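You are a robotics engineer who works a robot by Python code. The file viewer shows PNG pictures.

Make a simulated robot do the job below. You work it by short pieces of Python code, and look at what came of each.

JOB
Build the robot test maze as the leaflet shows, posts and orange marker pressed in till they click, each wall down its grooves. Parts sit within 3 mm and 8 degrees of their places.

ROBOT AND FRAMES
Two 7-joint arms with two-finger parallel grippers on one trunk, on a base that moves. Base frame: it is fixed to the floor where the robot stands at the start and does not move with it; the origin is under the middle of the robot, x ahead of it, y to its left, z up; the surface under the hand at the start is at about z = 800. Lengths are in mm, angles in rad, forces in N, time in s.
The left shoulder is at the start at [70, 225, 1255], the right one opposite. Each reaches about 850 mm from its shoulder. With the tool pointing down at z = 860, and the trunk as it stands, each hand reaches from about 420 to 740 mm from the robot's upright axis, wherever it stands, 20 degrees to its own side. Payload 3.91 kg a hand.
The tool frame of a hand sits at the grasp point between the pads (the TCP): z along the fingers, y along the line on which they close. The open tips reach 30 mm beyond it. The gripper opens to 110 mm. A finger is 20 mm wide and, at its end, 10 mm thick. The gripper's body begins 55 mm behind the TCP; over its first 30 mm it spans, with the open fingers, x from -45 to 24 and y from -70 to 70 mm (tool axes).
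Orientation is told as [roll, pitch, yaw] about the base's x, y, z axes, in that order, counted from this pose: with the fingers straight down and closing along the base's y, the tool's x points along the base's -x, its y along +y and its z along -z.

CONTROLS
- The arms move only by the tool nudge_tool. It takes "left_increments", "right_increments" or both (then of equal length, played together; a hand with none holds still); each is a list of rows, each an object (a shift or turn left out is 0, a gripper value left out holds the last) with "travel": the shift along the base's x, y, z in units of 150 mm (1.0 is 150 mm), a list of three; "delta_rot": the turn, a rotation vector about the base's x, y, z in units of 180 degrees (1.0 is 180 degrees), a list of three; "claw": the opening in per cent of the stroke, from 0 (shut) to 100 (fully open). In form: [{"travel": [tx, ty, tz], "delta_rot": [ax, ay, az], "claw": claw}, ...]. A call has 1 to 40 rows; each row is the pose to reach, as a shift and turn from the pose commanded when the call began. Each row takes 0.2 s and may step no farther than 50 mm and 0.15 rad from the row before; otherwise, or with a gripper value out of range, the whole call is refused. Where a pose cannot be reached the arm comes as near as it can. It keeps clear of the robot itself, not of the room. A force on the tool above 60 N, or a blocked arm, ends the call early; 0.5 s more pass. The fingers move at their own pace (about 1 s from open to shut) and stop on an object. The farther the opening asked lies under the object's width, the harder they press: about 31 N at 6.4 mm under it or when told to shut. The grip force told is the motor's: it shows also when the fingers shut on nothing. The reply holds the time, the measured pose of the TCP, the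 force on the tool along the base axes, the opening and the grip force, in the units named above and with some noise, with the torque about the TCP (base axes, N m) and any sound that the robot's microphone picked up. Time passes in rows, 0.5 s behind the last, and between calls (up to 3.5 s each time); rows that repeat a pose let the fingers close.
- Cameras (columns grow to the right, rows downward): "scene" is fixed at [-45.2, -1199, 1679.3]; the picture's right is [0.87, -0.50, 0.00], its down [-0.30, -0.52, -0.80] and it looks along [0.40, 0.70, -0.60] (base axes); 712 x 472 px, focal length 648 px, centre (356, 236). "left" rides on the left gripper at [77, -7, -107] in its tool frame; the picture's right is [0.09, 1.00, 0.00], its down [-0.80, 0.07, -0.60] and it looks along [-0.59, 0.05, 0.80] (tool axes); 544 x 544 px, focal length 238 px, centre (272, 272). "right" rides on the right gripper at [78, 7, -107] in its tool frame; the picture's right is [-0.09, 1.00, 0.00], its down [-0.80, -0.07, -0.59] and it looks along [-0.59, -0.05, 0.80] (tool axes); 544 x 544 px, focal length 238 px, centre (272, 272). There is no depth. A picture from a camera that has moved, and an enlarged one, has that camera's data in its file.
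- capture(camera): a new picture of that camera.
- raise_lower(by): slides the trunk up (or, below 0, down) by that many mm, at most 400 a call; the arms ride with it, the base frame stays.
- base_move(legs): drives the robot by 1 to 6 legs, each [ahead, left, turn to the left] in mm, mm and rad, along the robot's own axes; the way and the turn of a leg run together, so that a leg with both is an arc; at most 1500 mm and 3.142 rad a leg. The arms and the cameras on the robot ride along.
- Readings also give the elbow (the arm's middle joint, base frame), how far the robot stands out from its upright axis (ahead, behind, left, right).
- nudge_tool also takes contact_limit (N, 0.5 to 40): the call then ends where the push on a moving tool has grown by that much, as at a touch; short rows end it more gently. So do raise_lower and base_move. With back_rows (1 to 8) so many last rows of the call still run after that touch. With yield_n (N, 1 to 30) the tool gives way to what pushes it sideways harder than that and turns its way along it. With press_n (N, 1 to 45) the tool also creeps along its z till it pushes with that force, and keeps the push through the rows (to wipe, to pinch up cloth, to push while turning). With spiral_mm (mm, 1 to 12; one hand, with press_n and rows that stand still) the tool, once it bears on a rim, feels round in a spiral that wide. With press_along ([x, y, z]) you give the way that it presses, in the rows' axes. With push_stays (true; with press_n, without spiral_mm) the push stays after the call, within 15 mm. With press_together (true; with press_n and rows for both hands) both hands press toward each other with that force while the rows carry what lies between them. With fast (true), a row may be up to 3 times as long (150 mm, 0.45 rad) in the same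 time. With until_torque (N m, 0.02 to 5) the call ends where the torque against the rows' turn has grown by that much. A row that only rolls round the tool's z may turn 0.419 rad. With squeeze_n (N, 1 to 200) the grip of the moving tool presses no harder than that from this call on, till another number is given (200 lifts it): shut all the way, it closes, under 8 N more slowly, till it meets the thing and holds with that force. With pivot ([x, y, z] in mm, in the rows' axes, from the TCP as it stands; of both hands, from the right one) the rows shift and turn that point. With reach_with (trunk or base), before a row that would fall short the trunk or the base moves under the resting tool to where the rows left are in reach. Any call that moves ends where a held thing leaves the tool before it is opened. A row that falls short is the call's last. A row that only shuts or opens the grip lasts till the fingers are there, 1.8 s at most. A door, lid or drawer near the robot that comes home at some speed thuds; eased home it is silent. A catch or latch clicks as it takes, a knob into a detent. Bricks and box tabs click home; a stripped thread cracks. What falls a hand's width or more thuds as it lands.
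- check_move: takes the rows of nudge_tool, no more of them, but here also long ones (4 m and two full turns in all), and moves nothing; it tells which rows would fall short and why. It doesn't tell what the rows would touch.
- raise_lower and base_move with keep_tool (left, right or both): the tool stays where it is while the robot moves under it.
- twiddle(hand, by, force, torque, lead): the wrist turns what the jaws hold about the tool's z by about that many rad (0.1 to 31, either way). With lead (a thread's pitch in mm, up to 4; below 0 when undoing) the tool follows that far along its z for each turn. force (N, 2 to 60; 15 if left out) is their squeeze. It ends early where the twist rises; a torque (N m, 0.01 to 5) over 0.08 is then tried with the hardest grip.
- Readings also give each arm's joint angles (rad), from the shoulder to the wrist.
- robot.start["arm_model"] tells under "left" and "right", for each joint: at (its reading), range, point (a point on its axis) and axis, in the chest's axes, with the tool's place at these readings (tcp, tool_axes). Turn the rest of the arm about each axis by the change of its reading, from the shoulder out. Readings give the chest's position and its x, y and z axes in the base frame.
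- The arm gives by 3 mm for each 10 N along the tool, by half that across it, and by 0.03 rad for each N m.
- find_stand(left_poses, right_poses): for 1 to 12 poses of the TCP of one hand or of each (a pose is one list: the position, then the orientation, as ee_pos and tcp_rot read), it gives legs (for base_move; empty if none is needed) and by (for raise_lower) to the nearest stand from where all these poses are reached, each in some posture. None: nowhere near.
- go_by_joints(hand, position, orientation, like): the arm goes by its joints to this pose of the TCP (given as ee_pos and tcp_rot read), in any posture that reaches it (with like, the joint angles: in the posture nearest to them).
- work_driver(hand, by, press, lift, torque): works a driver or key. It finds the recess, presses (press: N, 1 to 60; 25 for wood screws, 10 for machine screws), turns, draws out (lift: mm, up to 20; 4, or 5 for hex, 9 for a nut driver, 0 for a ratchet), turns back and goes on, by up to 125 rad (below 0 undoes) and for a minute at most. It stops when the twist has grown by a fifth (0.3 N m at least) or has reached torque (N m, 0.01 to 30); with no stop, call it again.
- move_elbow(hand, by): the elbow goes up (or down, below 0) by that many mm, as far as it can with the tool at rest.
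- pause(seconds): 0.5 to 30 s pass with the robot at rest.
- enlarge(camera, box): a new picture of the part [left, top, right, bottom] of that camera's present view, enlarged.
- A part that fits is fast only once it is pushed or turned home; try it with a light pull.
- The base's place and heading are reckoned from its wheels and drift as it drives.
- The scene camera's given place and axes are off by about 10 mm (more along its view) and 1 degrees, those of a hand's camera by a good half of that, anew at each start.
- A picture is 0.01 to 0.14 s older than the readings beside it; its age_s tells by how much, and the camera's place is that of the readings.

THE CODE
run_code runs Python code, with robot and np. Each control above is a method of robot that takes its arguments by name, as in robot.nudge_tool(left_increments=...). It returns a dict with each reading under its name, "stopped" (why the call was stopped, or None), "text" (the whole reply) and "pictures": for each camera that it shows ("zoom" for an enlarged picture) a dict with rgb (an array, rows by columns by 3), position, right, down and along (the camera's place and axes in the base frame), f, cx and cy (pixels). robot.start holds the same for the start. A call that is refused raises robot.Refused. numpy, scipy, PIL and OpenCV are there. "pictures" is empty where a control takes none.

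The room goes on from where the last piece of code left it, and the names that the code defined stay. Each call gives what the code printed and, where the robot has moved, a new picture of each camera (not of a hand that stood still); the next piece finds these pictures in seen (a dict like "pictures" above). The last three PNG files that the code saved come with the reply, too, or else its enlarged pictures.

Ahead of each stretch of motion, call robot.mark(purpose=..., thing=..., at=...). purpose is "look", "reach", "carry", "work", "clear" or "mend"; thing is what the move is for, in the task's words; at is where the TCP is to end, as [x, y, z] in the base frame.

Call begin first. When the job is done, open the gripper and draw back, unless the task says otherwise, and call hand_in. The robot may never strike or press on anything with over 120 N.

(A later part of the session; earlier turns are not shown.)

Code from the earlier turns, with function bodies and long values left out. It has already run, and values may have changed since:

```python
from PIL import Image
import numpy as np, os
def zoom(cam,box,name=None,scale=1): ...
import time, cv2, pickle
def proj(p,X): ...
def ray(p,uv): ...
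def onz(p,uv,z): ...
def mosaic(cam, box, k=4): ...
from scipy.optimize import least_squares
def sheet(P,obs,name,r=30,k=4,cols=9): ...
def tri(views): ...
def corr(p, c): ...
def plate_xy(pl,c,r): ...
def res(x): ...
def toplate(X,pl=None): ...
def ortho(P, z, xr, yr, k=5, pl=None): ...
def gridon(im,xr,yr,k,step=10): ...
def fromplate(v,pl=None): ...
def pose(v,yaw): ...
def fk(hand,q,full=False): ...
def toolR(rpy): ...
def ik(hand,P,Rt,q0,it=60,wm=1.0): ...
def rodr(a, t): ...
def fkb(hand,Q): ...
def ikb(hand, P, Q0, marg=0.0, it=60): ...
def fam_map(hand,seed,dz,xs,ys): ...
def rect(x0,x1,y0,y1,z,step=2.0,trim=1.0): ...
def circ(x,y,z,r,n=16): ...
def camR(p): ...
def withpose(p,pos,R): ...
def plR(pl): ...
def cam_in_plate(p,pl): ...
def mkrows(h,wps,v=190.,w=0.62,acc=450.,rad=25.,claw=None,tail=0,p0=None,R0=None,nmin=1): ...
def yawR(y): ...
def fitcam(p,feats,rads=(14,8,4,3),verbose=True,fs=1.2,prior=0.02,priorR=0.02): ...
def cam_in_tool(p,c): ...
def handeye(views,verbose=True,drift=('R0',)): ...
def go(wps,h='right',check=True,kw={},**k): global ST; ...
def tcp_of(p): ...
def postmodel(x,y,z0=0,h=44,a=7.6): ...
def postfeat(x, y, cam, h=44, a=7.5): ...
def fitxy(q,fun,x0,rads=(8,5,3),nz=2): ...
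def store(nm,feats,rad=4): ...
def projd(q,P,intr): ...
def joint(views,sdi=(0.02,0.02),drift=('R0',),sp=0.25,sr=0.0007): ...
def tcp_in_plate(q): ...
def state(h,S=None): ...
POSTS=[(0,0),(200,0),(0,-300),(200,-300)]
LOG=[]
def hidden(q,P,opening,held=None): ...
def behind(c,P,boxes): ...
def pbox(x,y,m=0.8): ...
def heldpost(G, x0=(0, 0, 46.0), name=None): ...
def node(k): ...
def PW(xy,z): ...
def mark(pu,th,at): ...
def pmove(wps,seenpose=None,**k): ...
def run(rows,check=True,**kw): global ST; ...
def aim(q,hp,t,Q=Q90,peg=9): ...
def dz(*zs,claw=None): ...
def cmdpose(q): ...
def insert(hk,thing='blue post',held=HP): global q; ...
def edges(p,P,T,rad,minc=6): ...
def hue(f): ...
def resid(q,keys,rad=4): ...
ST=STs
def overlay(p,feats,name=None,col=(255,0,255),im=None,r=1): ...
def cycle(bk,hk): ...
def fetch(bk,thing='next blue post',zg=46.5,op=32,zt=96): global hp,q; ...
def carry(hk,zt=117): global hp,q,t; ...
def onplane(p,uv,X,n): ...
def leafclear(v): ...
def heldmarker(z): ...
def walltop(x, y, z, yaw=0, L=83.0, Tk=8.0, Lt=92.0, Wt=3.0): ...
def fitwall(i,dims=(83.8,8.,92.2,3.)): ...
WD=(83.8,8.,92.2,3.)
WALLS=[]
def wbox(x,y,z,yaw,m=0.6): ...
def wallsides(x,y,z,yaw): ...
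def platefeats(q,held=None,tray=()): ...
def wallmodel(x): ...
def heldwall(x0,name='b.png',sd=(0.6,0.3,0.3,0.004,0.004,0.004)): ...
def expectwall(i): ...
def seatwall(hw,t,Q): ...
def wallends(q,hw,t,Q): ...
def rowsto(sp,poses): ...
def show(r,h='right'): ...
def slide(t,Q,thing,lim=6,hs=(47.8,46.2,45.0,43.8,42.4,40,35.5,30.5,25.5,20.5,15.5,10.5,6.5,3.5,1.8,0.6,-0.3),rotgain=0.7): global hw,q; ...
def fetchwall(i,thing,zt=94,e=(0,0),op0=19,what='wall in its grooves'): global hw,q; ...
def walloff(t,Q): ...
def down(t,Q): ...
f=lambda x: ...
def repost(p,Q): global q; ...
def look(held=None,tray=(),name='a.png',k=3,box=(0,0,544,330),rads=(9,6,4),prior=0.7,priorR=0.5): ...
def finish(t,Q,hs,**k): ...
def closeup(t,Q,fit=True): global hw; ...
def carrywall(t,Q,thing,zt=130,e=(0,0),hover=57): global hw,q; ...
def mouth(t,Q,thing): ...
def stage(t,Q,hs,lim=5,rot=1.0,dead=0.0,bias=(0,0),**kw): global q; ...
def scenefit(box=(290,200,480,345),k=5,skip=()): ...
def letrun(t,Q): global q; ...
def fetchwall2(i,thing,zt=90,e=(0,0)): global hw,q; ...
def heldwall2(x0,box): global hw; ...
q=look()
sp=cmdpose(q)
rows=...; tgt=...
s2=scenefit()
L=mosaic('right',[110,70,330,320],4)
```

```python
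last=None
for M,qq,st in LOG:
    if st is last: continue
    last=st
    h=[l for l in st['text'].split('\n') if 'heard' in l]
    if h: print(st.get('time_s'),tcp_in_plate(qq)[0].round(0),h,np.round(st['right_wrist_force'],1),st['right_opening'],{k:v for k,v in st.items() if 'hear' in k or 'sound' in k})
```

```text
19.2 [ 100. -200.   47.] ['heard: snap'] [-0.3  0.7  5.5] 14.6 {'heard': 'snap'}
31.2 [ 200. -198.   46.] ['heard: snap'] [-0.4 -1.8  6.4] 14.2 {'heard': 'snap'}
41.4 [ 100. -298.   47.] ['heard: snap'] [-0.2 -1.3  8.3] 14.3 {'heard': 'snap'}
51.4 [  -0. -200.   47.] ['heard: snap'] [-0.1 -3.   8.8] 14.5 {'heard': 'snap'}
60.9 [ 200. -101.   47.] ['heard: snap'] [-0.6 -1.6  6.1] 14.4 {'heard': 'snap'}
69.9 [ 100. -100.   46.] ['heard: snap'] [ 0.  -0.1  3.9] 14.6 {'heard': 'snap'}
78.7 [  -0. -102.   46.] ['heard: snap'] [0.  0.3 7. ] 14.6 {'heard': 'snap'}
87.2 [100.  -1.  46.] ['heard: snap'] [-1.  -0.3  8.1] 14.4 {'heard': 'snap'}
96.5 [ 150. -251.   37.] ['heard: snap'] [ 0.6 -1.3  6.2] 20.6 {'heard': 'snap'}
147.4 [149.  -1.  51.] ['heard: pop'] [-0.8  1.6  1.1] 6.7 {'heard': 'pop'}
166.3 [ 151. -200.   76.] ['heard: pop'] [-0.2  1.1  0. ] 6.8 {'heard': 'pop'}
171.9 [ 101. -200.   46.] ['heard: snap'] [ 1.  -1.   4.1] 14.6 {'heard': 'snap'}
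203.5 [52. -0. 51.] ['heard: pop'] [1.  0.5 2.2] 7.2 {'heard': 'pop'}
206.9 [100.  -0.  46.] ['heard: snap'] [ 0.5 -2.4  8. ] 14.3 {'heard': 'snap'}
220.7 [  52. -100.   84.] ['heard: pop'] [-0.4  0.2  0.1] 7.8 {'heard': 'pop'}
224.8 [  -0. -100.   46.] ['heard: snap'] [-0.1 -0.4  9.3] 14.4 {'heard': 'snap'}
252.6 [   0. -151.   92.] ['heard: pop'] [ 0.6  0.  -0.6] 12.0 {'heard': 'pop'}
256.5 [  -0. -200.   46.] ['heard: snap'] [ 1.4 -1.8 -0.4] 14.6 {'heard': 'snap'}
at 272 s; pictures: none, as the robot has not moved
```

```python
import os,glob,json
print(os.getcwd())
fs=sorted(glob.glob('*.png'))
print(len(fs),fs[:10],fs[-10:])
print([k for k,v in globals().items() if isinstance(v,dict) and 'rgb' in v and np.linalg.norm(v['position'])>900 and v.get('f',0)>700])
for k,v in list(globals().items()):
    if isinstance(v,dict) and 'rgb' in v and np.linalg.norm(v['position'])>900 and v.get('f',0)>700: print(k,v['rgb'].shape,round(v['f']),round(v['cx']),round(v['cy']),np.round(v['position']))
print([(i,st['time_s'],tcp_in_plate(qq)[0].round(0).tolist()) for i,(M,qq,st) in enumerate(LOG)])
```

```text
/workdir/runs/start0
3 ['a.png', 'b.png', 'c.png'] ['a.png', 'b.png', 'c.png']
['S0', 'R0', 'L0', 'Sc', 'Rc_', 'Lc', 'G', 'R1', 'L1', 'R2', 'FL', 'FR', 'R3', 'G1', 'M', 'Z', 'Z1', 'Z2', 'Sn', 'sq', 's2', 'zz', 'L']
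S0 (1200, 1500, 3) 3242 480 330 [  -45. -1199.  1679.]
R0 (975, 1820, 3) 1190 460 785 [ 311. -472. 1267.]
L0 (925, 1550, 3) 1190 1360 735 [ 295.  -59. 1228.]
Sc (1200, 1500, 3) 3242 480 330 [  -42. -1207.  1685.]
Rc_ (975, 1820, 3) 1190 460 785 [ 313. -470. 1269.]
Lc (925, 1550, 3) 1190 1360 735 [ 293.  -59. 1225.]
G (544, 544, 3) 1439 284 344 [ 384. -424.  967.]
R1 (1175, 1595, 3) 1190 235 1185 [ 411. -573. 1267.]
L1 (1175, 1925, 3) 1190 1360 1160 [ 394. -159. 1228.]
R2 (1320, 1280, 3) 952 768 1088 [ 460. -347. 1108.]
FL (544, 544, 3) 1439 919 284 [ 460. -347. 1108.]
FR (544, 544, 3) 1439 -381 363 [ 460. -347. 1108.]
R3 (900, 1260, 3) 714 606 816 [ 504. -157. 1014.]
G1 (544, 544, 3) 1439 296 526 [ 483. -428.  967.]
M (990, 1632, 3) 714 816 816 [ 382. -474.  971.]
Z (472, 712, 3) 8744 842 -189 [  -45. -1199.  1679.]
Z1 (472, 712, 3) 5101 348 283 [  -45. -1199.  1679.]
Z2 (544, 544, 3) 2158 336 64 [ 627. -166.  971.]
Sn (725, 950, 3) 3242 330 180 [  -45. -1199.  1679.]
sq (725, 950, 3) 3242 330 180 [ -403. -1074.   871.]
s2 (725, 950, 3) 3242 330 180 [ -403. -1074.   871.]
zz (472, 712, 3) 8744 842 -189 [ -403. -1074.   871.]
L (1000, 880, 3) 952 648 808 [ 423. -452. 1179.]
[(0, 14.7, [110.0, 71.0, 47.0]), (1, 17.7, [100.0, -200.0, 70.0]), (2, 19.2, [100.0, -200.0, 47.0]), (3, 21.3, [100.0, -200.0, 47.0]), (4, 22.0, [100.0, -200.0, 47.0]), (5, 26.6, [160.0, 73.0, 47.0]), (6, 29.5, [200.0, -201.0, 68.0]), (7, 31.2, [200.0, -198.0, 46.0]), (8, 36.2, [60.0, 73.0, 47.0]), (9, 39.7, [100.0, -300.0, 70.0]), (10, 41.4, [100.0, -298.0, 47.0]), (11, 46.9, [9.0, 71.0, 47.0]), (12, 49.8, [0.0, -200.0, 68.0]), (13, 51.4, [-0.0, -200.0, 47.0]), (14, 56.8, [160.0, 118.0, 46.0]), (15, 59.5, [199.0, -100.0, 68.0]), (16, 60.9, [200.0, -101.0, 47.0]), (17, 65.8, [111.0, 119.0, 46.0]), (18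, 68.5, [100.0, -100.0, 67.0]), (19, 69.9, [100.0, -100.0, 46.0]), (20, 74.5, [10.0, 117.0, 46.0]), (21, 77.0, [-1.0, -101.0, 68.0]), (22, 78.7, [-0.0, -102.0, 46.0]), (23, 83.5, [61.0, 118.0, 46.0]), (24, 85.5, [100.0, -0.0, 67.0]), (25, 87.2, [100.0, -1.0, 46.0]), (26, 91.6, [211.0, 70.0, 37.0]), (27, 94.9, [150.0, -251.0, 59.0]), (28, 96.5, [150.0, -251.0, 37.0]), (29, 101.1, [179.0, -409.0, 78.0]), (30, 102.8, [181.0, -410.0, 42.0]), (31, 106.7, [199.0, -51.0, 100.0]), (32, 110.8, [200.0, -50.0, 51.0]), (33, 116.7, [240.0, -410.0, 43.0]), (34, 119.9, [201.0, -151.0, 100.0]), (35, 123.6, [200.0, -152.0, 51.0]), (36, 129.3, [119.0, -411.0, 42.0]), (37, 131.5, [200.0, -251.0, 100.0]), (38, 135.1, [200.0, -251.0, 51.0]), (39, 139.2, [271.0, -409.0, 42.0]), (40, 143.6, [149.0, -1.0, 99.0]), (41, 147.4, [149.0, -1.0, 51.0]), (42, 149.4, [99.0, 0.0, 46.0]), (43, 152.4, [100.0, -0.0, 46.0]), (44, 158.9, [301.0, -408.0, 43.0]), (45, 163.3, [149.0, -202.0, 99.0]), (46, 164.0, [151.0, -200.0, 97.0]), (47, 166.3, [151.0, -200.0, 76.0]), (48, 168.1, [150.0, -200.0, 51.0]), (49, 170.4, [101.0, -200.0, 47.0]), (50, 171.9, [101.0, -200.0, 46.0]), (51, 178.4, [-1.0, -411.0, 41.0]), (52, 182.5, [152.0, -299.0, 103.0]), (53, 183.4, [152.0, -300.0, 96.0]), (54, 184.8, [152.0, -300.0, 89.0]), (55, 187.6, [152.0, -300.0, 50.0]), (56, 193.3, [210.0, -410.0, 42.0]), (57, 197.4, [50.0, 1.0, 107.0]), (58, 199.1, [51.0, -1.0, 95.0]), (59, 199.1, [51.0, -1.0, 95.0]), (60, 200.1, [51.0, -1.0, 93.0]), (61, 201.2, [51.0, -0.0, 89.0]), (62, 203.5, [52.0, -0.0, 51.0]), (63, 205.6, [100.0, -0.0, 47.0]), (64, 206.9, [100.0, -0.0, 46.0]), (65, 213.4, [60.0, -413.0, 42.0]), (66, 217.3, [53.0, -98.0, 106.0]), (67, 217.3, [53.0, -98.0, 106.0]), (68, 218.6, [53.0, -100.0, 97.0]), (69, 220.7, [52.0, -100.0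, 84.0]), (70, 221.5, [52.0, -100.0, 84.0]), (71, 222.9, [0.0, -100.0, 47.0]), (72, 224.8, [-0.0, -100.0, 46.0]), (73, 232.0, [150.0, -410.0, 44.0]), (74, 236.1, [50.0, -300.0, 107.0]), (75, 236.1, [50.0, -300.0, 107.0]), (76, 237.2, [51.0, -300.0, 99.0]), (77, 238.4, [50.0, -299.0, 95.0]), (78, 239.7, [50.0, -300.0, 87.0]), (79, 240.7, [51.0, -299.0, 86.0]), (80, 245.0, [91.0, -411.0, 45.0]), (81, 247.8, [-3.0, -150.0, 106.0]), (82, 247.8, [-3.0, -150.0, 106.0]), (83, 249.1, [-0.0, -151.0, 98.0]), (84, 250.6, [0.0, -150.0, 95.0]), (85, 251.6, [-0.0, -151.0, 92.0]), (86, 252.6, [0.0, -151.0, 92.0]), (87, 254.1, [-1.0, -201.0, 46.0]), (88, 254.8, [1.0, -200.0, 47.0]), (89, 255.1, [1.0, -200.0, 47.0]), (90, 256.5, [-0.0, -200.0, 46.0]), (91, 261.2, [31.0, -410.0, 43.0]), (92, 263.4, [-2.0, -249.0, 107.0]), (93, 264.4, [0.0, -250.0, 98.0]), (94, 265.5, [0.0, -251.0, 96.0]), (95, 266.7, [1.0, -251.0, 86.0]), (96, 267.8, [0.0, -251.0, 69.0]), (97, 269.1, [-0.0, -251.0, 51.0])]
at 272 s; pictures: none, as the robot has not moved
```

```python
def topmodel(p,d):
    P=[];T=[]
    r=rect(-3.5,3.5,-3.5,3.5,44,0.7,0.8);P+=list(r[0]);T+=list(r[1])
    for s in (-1,1):
        for v in (-6.8,-6.1,-5.4,-4.7,-4.0,4.0,4.7,5.4,6.1,6.8):
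            P+= [[s*7.5,v,43.7],[v,s*7.5,43.7]];T+=[[0,1,0],[1,0,0]]
    R=yawR(d[2]);return R.apply(np.array(P,float))+[p[0]+d[0],p[1]+d[1],0],R.apply(np.array(T,float))
def fittop(qq,p,rads=(4,2.5)):
    x=np.zeros(3)
    uv=proj(qq,np.array([[p[0],p[1],44.]]))[0]
    if not(30<uv[0]<qq['rgb'].shape[1]-30 and 30<uv[1]<min(qq['rgb'].shape[0]-30,900)): return None
    if (np.array([p[0],p[1],44])-qq['position'])@qq['along']<20: return None
    c=qq['rgb'][int(uv[1]),int(uv[0])].astype(int)
    if not c[2]>c[0]+25: return None
    for rad in rads:
        P,T=topmodel(p,x);e,n,ok=edges(qq,P,T,rad)
        if ok.sum()<30: return None
        s=least_squares(lambda d:((proj(qq,topmodel(p,d)[0][ok])-e[ok])*n[ok]).sum(1),x,loss='cauchy',f_scale=0.6,x_scale=[1,1,.1]);x=s.x
    return x,int((np.abs(s.fun)<1).sum()),np.linalg.norm(np.array([p[0],p[1],44])-qq['position'])
for p_ in [(0,-200),(0,-100),(100,-100),(200,-200),(100,-200)]:
    print(p_);lt=None
    for M_,qq,st in LOG:
        if st['time_s']<140 or st['time_s']==lt: continue
        lt=st['time_s']
        r=fittop(qq,p_)
        if r and r[1]>38 and r[2]<300: print('   %.1f  dx %.2f dy %.2f yaw %.1f mrad  n %d dist %d'%(lt,r[0][0],r[0][1],r[0][2]*1000,r[1],r[2]))
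```

```text
(0, -200)
   197.4  dx -0.12 dy -0.25 yaw 0.6 mrad  n 65 dist 286
   199.1  dx -0.12 dy -0.32 yaw 2.0 mrad  n 59 dist 279
   200.1  dx -0.13 dy -0.34 yaw 2.2 mrad  n 59 dist 278
   201.2  dx -0.11 dy -0.34 yaw 2.1 mrad  n 58 dist 275
   217.3  dx -0.21 dy -0.23 yaw 1.6 mrad  n 71 dist 233
   218.6  dx -0.20 dy -0.23 yaw -0.5 mrad  n 72 dist 225
   220.7  dx -0.21 dy -0.25 yaw -0.1 mrad  n 70 dist 215
   221.5  dx -0.20 dy -0.24 yaw 0.0 mrad  n 73 dist 215
   222.9  dx -0.12 dy -0.26 yaw -1.1 mrad  n 57 dist 162
   224.8  dx -0.11 dy -0.24 yaw -0.1 mrad  n 59 dist 162
   236.1  dx -0.22 dy 0.21 yaw 7.2 mrad  n 69 dist 239
   237.2  dx -0.26 dy 0.24 yaw 4.8 mrad  n 69 dist 234
   238.4  dx -0.24 dy 0.21 yaw 3.8 mrad  n 72 dist 230
   249.1  dx -0.31 dy 0.32 yaw 2.1 mrad  n 41 dist 164
   251.6  dx -0.02 dy -0.04 yaw -53.2 mrad  n 45 dist 158
   254.1  dx -0.03 dy 0.09 yaw 19.7 mrad  n 65 dist 135
   254.8  dx -0.02 dy 0.03 yaw 21.6 mrad  n 53 dist 135
   255.1  dx -0.02 dy 0.06 yaw 21.8 mrad  n 62 dist 135
   256.5  dx -0.05 dy 0.01 yaw -6.0 mrad  n 41 dist 134
(0, -100)
   197.4  dx -0.22 dy -0.17 yaw -10.1 mrad  n 70 dist 232
   199.1  dx -0.21 dy -0.18 yaw -7.8 mrad  n 71 dist 223
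   200.1  dx -0.18 dy -0.13 yaw -10.0 mrad  n 71 dist 222
   201.2  dx -0.18 dy -0.15 yaw -10.7 mrad  n 71 dist 219
   221.5  dx -0.07 dy 0.00 yaw 19.2 mrad  n 49 dist 196
   222.9  dx 0.06 dy -0.06 yaw -9.8 mrad  n 66 dist 135
   224.8  dx -0.01 dy 0.01 yaw 4.9 mrad  n 44 dist 134
   236.1  dx -0.21 dy 0.25 yaw 14.2 mrad  n 66 dist 298
   252.6  dx 0.56 dy -0.01 yaw 79.3 mrad  n 42 dist 201
(100, -100)
   143.6  dx -0.14 dy -0.15 yaw -0.2 mrad  n 75 dist 224
   149.4  dx -0.11 dy -0.10 yaw -3.5 mrad  n 42 dist 161
   152.4  dx -0.09 dy -0.08 yaw -3.1 mrad  n 43 dist 161
   163.3  dx -0.30 dy 0.29 yaw 0.7 mrad  n 69 dist 234
   164.0  dx -0.29 dy 0.29 yaw -0.6 mrad  n 68 dist 233
   170.4  dx -0.01 dy 0.13 yaw -34.3 mrad  n 54 dist 173
   171.9  dx -0.16 dy 0.10 yaw 0.0 mrad  n 47 dist 173
   182.5  dx -0.24 dy 0.32 yaw -1.2 mrad  n 68 dist 296
   199.1  dx 0.02 dy -0.15 yaw 50.4 mrad  n 42 dist 184
   201.2  dx 0.03 dy -0.14 yaw 48.9 mrad  n 42 dist 178
   203.5  dx -0.05 dy -0.16 yaw 14.6 mrad  n 43 dist 147
   205.6  dx -0.11 dy -0.08 yaw -3.8 mrad  n 47 dist 162
   206.9  dx -0.11 dy -0.09 yaw -3.8 mrad  n 48 dist 161
   221.5  dx -0.11 dy 0.00 yaw -3.8 mrad  n 42 dist 150
   222.9  dx -0.00 dy -0.02 yaw -2.0 mrad  n 51 dist 111
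   224.8  dx 0.01 dy -0.01 yaw -2.6 mrad  n 43 dist 111
   247.8  dx 0.13 dy 0.15 yaw 0.8 mrad  n 73 dist 240
   249.1  dx 0.12 dy 0.11 yaw 1.3 mrad  n 72 dist 234
   250.6  dx 0.15 dy 0.08 yaw 1.2 mrad  n 72 dist 231
   251.6  dx 0.14 dy 0.12 yaw 1.0 mrad  n 73 dist 230
   252.6  dx 0.17 dy 0.08 yaw 1.6 mrad  n 73 dist 229
(200, -200)
   170.4  dx 0.03 dy -0.02 yaw -2.5 mrad  n 56 dist 111
   171.9  dx 0.03 dy -0.01 yaw -2.1 mrad  n 59 dist 110
   182.5  dx -0.10 dy 0.12 yaw -8.2 mrad  n 73 dist 200
   183.4  dx -0.08 dy 0.11 yaw -8.8 mrad  n 71 dist 194
   184.8  dx -0.05 dy 0.14 yaw -3.9 mrad  n 72 dist 189
   187.6  dx -0.02 dy 0.07 yaw -10.2 mrad  n 60 dist 160
   264.4  dx 0.27 dy 0.21 yaw 2.4 mrad  n 73 dist 293
(100, -200)
   143.6  dx -0.19 dy -0.44 yaw -3.3 mrad  n 63 dist 279
   170.4  dx -1.23 dy 0.35 yaw 5.8 mrad  n 61 dist 135
   171.9  dx -0.29 dy -0.01 yaw 8.2 mrad  n 42 dist 135
   182.5  dx -0.26 dy 0.18 yaw 5.3 mrad  n 74 dist 237
   183.4  dx -0.27 dy 0.20 yaw 1.3 mrad  n 72 dist 232
   184.8  dx -0.27 dy 0.22 yaw 1.9 mrad  n 71 dist 227
   217.3  dx 0.03 dy -0.05 yaw 33.1 mrad  n 40 dist 195
   218.6  dx 0.03 dy -0.03 yaw -32.5 mrad  n 43 dist 186
   220.7  dx -0.05 dy -0.05 yaw -5.2 mrad  n 42 dist 174
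   236.1  dx -0.04 dy 0.17 yaw 4.6 mrad  n 72 dist 203
   237.2  dx -0.04 dy 0.16 yaw 6.5 mrad  n 72 dist 197
   238.4  dx -0.04 dy 0.16 yaw 6.2 mrad  n 72 dist 194
   239.7  dx -0.05 dy 0.15 yaw 6.1 mrad  n 70 dist 187
   240.7  dx -0.05 dy 0.14 yaw 5.3 mrad  n 70 dist 186
   247.8  dx 0.18 dy 0.02 yaw -1.7 mrad  n 71 dist 205
   249.1  dx 0.22 dy 0.01 yaw -0.6 mrad  n 68 dist 197
   250.6  dx 0.23 dy 0.00 yaw -2.4 mrad  n 71 dist 194
   251.6  dx 0.23 dy 0.02 yaw 1.0 mrad  n 67 dist 192
   252.6  dx 0.27 dy 0.00 yaw 0.6 mrad  n 69 dist 191
   254.1  dx 0.27 dy 0.12 yaw 4.7 mrad  n 57 dist 174
   254.8  dx 0.30 dy 0.10 yaw 6.8 mrad  n 57 dist 173
   255.1  dx 0.29 dy 0.11 yaw 6.2 mrad  n 60 dist 173
   256.5  dx 0.27 dy 0.10 yaw 6.4 mrad  n 58 dist 173
   263.4  dx 0.17 dy 0.16 yaw 5.2 mrad  n 72 dist 240
   264.4  dx 0.15 dy 0.13 yaw 4.0 mrad  n 72 dist 232
   265.5  dx 0.15 dy 0.12 yaw 4.4 mrad  n 73 dist 231
at 272 s; pictures: none, as the robot has not moved
```

```python
q=look(name=None)
ims=[]
for p_ in [(0,-100),(0,-200),(100,-100),(100,-200),(100,-300),(200,-200),(100,0),(0,-300)]:
    m0=robot.capture(camera='right')['pictures']['right']
    uv=proj(q,np.array([[p_[0],p_[1],44.]]))[0]/3
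    res=[]
    for rep in range(3):
        G=zoom('right',[int(uv[0])-45+rep*3,int(uv[1])-45-rep*2,int(uv[0])+45+rep*3,int(uv[1])+45-rep*2]);g=withpose(G,q['position'],camR(q))
        x=np.zeros(3)
        for rad in (4,2.5):
            P,T=topmodel(p_,x);e,n,ok=edges(g,P,T,rad)
            s=least_squares(lambda d:((proj(g,topmodel(p_,d)[0][ok])-e[ok])*n[ok]).sum(1),x,loss='cauchy',f_scale=0.6,x_scale=[1,1,.1]);x=s.x
        res.append((round(x[0],2),round(x[1],2),round(x[2]*1000,1),int((np.abs(s.fun)<1).sum())))
    print(p_,[tuple(float(a) for a in r) for r in res])
    c=proj(g,np.array([[p_[0],p_[1],44.]]))[0].astype(int)
    ims.append(np.array(Image.fromarray(g['rgb'][c[1]-65:c[1]+65,c[0]-65:c[0]+65]).resize((390,390),Image.LANCZOS)))
Image.fromarray(np.vstack([np.hstack(ims[:4]),np.hstack(ims[4:])])).save('a.png')
# masked fit in the close view taken right after the pop
M_,qq,st=LOG[86];x=np.zeros(3)
for rad in (3,2):
    P,T=topmodel((0,-100),x);e,n,ok=edges(qq,P,T,rad);ok&=P[:,0]>-2.0
    s=least_squares(lambda d:((proj(qq,topmodel((0,-100),d)[0][ok])-e[ok])*n[ok]).sum(1),x,loss='cauchy',f_scale=0.5,x_scale=[1,1,.1]);x=s.x
print('after the pop',x.round(3),int((np.abs(s.fun)<1).sum()),ok.sum())
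SHOW={'a.png'}
```

```text
fit: n 566 inl 532 rms 0.41 sd [0.4  0.36 0.1  0.26 0.28 0.19]
  seen [  40.35 -225.3   260.42] [-0.0063  0.0032  1.5709]  less reading [-0.86  0.79  1.69] [0.     0.0009 0.0011]
(0, -100) [(0.03, 0.3, 12.6, 70.0), (0.04, 0.3, 15.2, 68.0), (0.04, 0.3, 15.2, 67.0)]
(0, -200) [(-0.0, 0.21, -7.3, 64.0), (-0.01, 0.18, -3.3, 59.0), (-0.02, 0.22, -8.0, 60.0)]
(100, -100) [(0.07, 0.16, -1.6, 73.0), (0.07, 0.15, -3.4, 72.0), (0.08, 0.14, -3.7, 71.0)]
(100, -200) [(0.14, 0.11, 15.7, 62.0), (0.13, 0.14, 11.2, 59.0), (0.13, 0.11, 12.4, 58.0)]
(100, -300) [(0.16, 0.01, 35.6, 39.0), (0.15, -0.02, -20.9, 45.0), (0.17, -0.02, -8.2, 31.0)]
(200, -200) [(0.18, 0.13, 0.7, 72.0), (0.19, 0.12, 0.7, 72.0), (0.18, 0.13, 0.5, 72.0)]
(100, 0) [(0.05, 0.13, 2.4, 78.0), (0.09, 0.15, 5.1, 76.0), (0.08, 0.17, 4.4, 77.0)]
(0, -300) [(0.04, -0.04, 1.1, 76.0), (0.04, -0.04, -0.6, 75.0), (0.02, -0.04, 0.5, 76.0)]
after the pop [ 0.24  -0.001  0.057] 40 44
at 272 s; pictures: a.png
```

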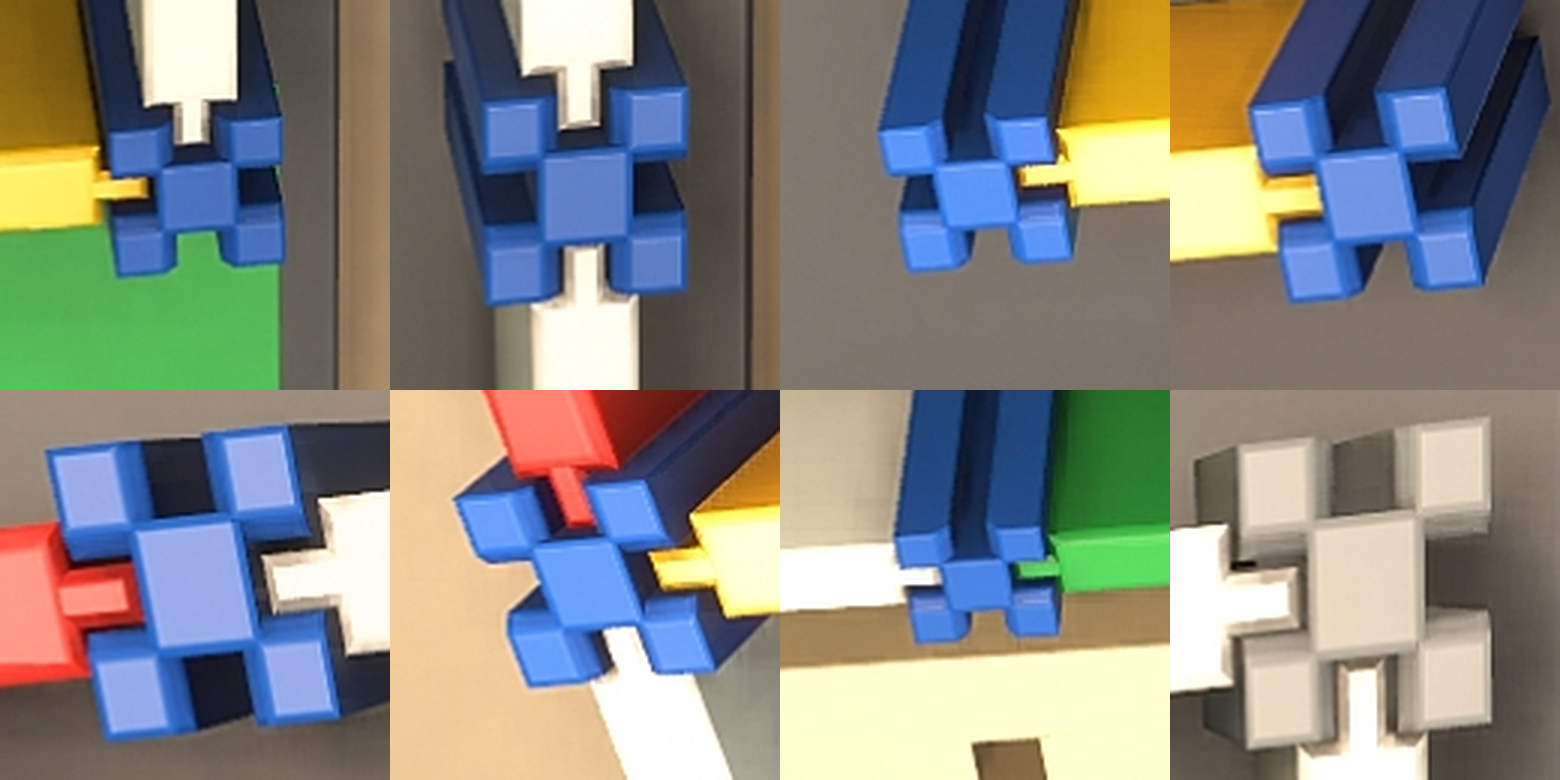

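```python
def rectif(qq,p,z=44.,h=11,s=16):
    g=np.linspace(-h,h,int(2*h*s)+1);X,Y=np.meshgrid(g,g)
    uv=proj(qq,np.c_[X.ravel()+p[0],Y.ravel()+p[1],np.full(X.size,z)])-0.5
    return cv2.remap(qq['rgb'],uv[:,0].reshape(X.shape).astype(np.float32),uv[:,1].reshape(X.shape).astype(np.float32),cv2.INTER_CUBIC),X,Y
def now(p_):
    uv=proj(q,np.array([[p_[0],p_[1],44.]]))[0]/3
    G=zoom('right',[int(uv[0])-45,int(uv[1])-45,int(uv[0])+45,int(uv[1])+45]);return withpose(G,q['position'],camR(q))
def align(a,b,X,Y):
    mask=((np.abs(X)<3.6)&(np.abs(Y)<3.6))|((np.abs(X)>3.0)&(np.abs(X)<7.5)&(np.abs(Y)>3.0)&(np.abs(Y)<7.5))
    f=lambda im:cv2.GaussianBlur(im[...,2].astype(np.float32)-0.5*im[...,0],(0,0),3)
    W=np.eye(2,3,dtype=np.float32)
    cc,W=cv2.findTransformECC(f(a),f(b),W,cv2.MOTION_EUCLIDEAN,(3,200,1e-6),mask.astype(np.uint8),1)
    c=np.array([X.shape[0]//2]*2,float);d=(W[:,:2]@c+W[:,2]-c)/16
    return round(float(d[0]),2),round(float(d[1]),2),round(float(np.arctan2(W[1,0],W[0,0])*1000),1),round(cc,2)
rowsim=[]
for p_ in [(0,-100),(0,-200),(100,-200),(100,-100)]:
    b,X,Y=rectif(now(p_),p_);r=[b]
    for i in (57,74,76,77):
        a,_,_=rectif(LOG[i][1],p_);r.append(a)
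        try: print(p_,LOG[i][2]['time_s'],align(a,b,X,Y))
        except Exception as e: print(p_,i,'-')
    rowsim.append(np.hstack(r))
Image.fromarray(np.vstack(rowsim)).resize((1400,1120),Image.LANCZOS).save('a.png')
```

```text
(0, -100) 57 -
(0, -100) 74 -
(0, -100) 76 -
(0, -100) 77 -
(0, -200) 57 -
(0, -200) 74 -
(0, -200) 76 -
(0, -200) 77 -
(100, -200) 57 -
(100, -200) 74 -
(100, -200) 76 -
(100, -200) 77 -
(100, -100) 57 -
(100, -100) 74 -
(100, -100) 76 -
(100, -100) 77 -
at 272 s; pictures: a.png
```

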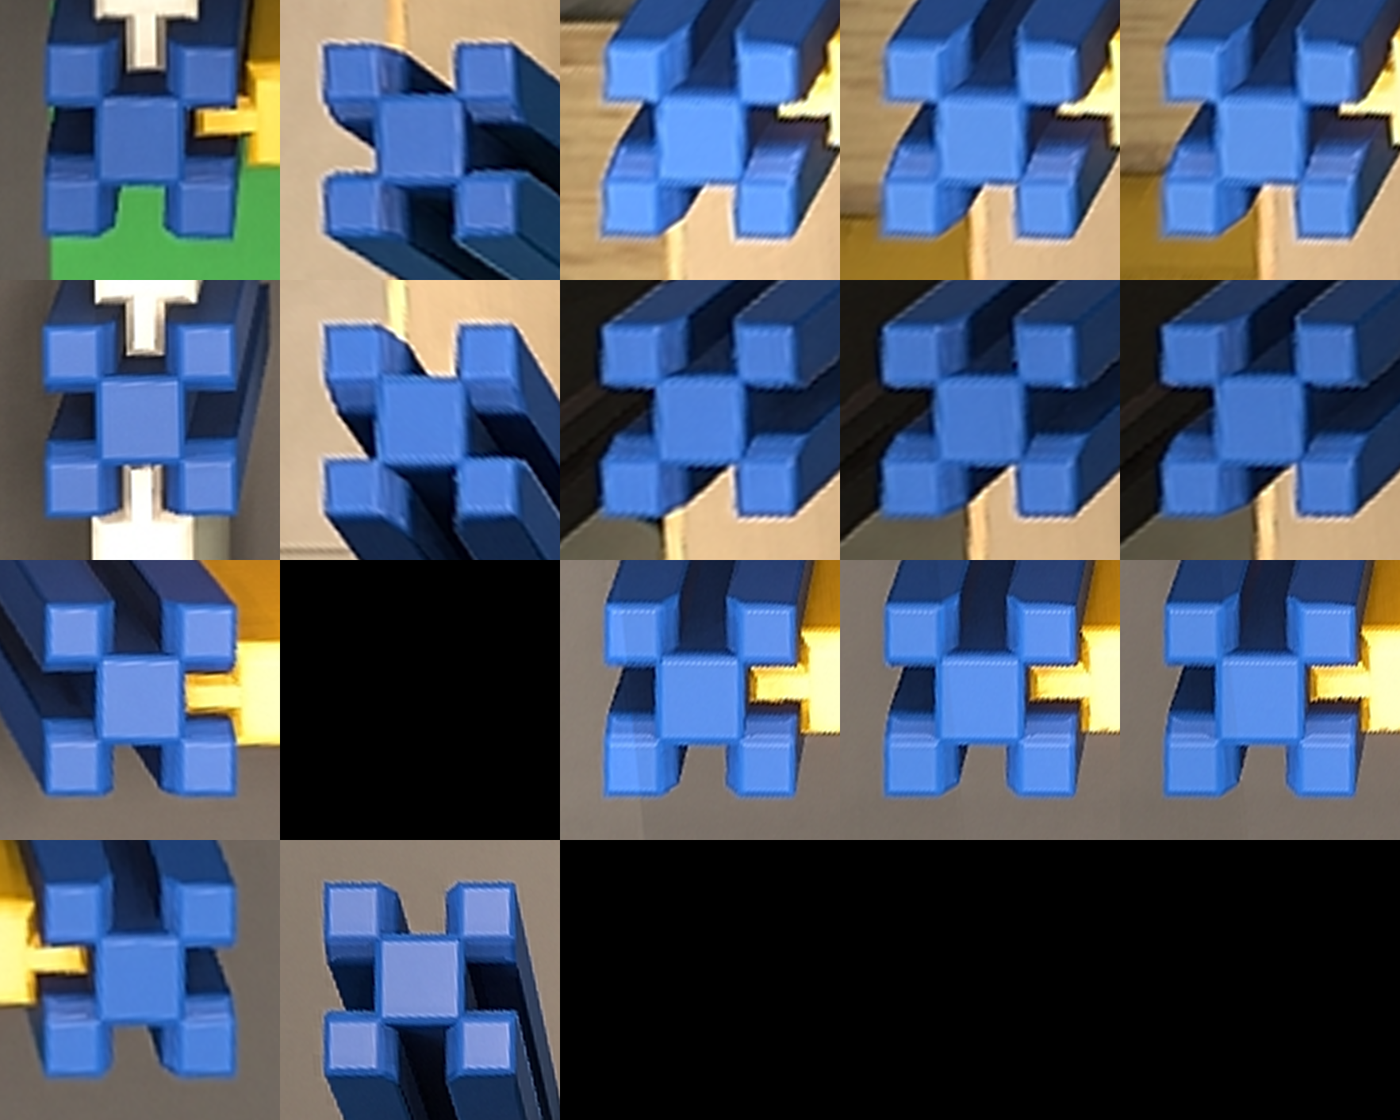

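```python
from scipy.ndimage import map_coordinates,gaussian_filter
def align(a,b,X,Y):
    mask=((np.abs(X)<3.6)&(np.abs(Y)<3.6))|((np.abs(X)>3.4)&(np.abs(X)<7.7)&(np.abs(Y)>3.4)&(np.abs(Y)<7.7))
    f=lambda im:gaussian_filter(im[...,2].astype(float)-0.7*im[...,0],3)
    A,B=f(a),f(b);x,y=X[mask],Y[mask];A=A[mask]
    def res(d):
        u=x*np.cos(d[2])-y*np.sin(d[2])+d[0];v=x*np.sin(d[2])+y*np.cos(d[2])+d[1]
        return map_coordinates(B,[(v+11)*16,(u+11)*16],order=1)*d[3]+d[4]-A
    s=least_squares(res,[0,0,0,1,0],x_scale=[1,1,.1,1,100],diff_step=None,loss='soft_l1',f_scale=6)
    return round(s.x[0],2),round(s.x[1],2),round(s.x[2]*1000,1)
for p_ in [(0,-100),(0,-200),(100,-200)]:
    b,X,Y=rectif(now(p_),p_)
    print(p_,[tuple(float(v) for v in align(rectif(LOG[i][1],p_)[0],b,X,Y)) for i in (74,76,77)])
SHOW=set()
```

```text
(0, -100) [(-0.13, 0.31, 0.3), (-0.12, 0.31, -1.7), (-0.12, 0.31, -0.8)]
(0, -200) [(0.07, 0.0, -8.5), (0.07, 0.0, -9.5), (0.07, 0.04, -8.3)]
(100, -200) [(-0.04, 0.02, -0.9), (-0.05, 0.04, -1.0), (-0.04, 0.03, -1.5)]
at 272 s; pictures: 1388_zoom.png, 1389_zoom.png, 1390_zoom.png
```

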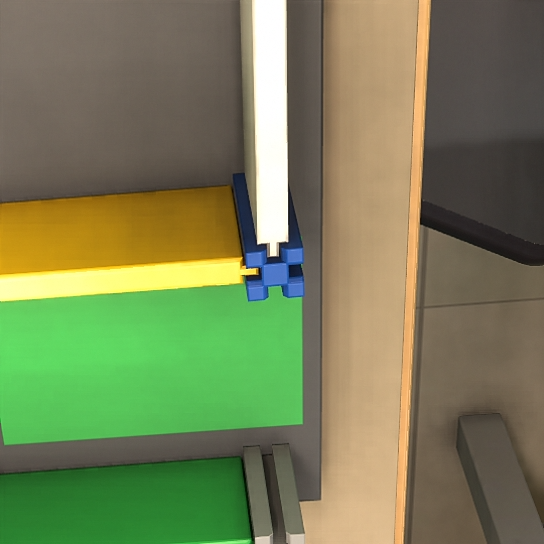

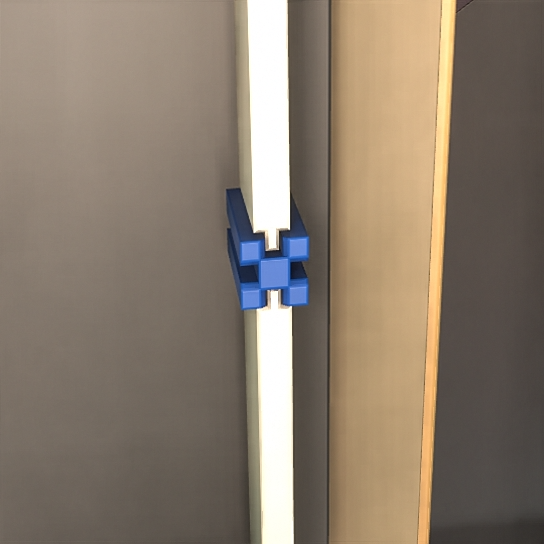

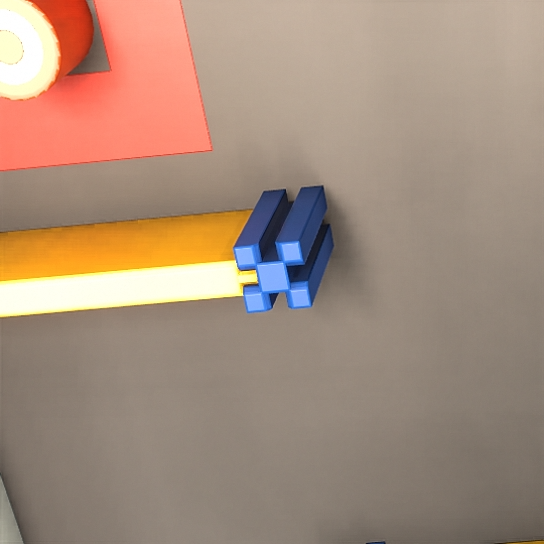

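```python
a=robot.start['pictures']['scene']['rgb'];b=robot.capture(camera='scene')['pictures']['scene']['rgb']
im=np.hstack([a[40:440,200:712],b[40:440,200:712]])
Image.fromarray(im).resize((1536,600),Image.LANCZOS).save('a.png');SHOW={'a.png'}
```

```text
at 272 s; pictures: a.png
```

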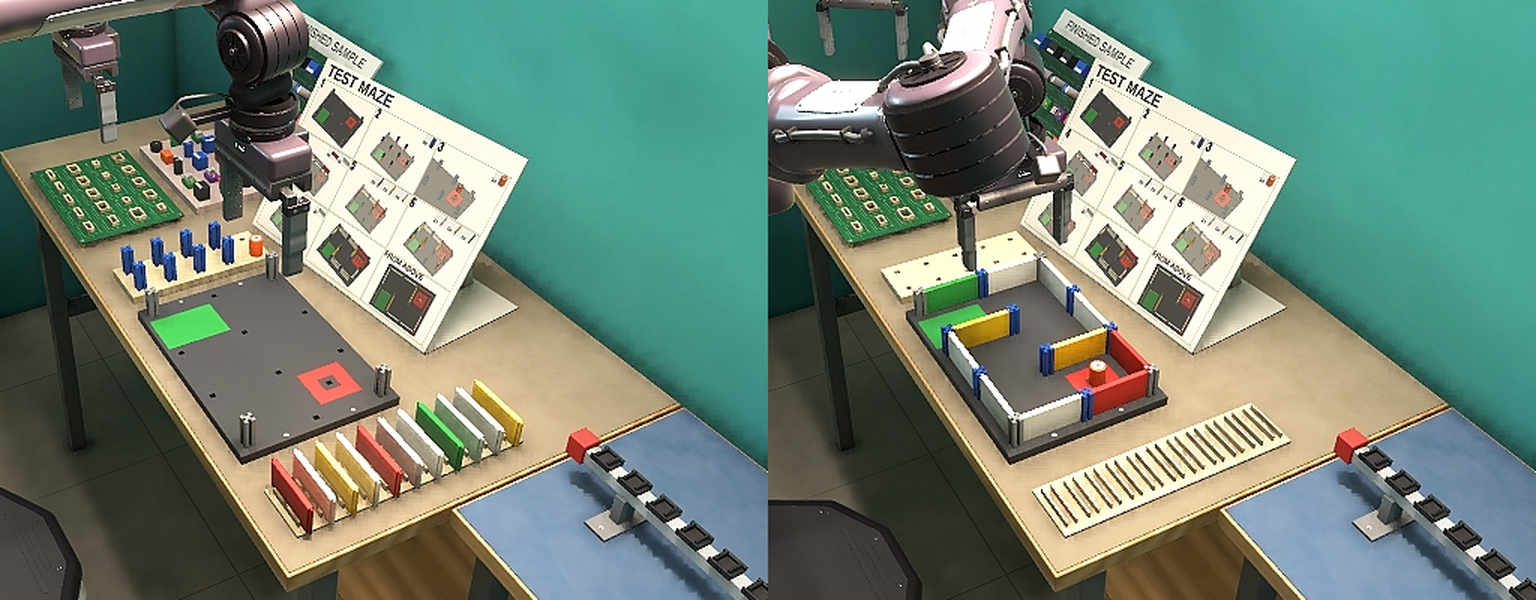

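Request:
hand_in()

```text
Handed in.
```

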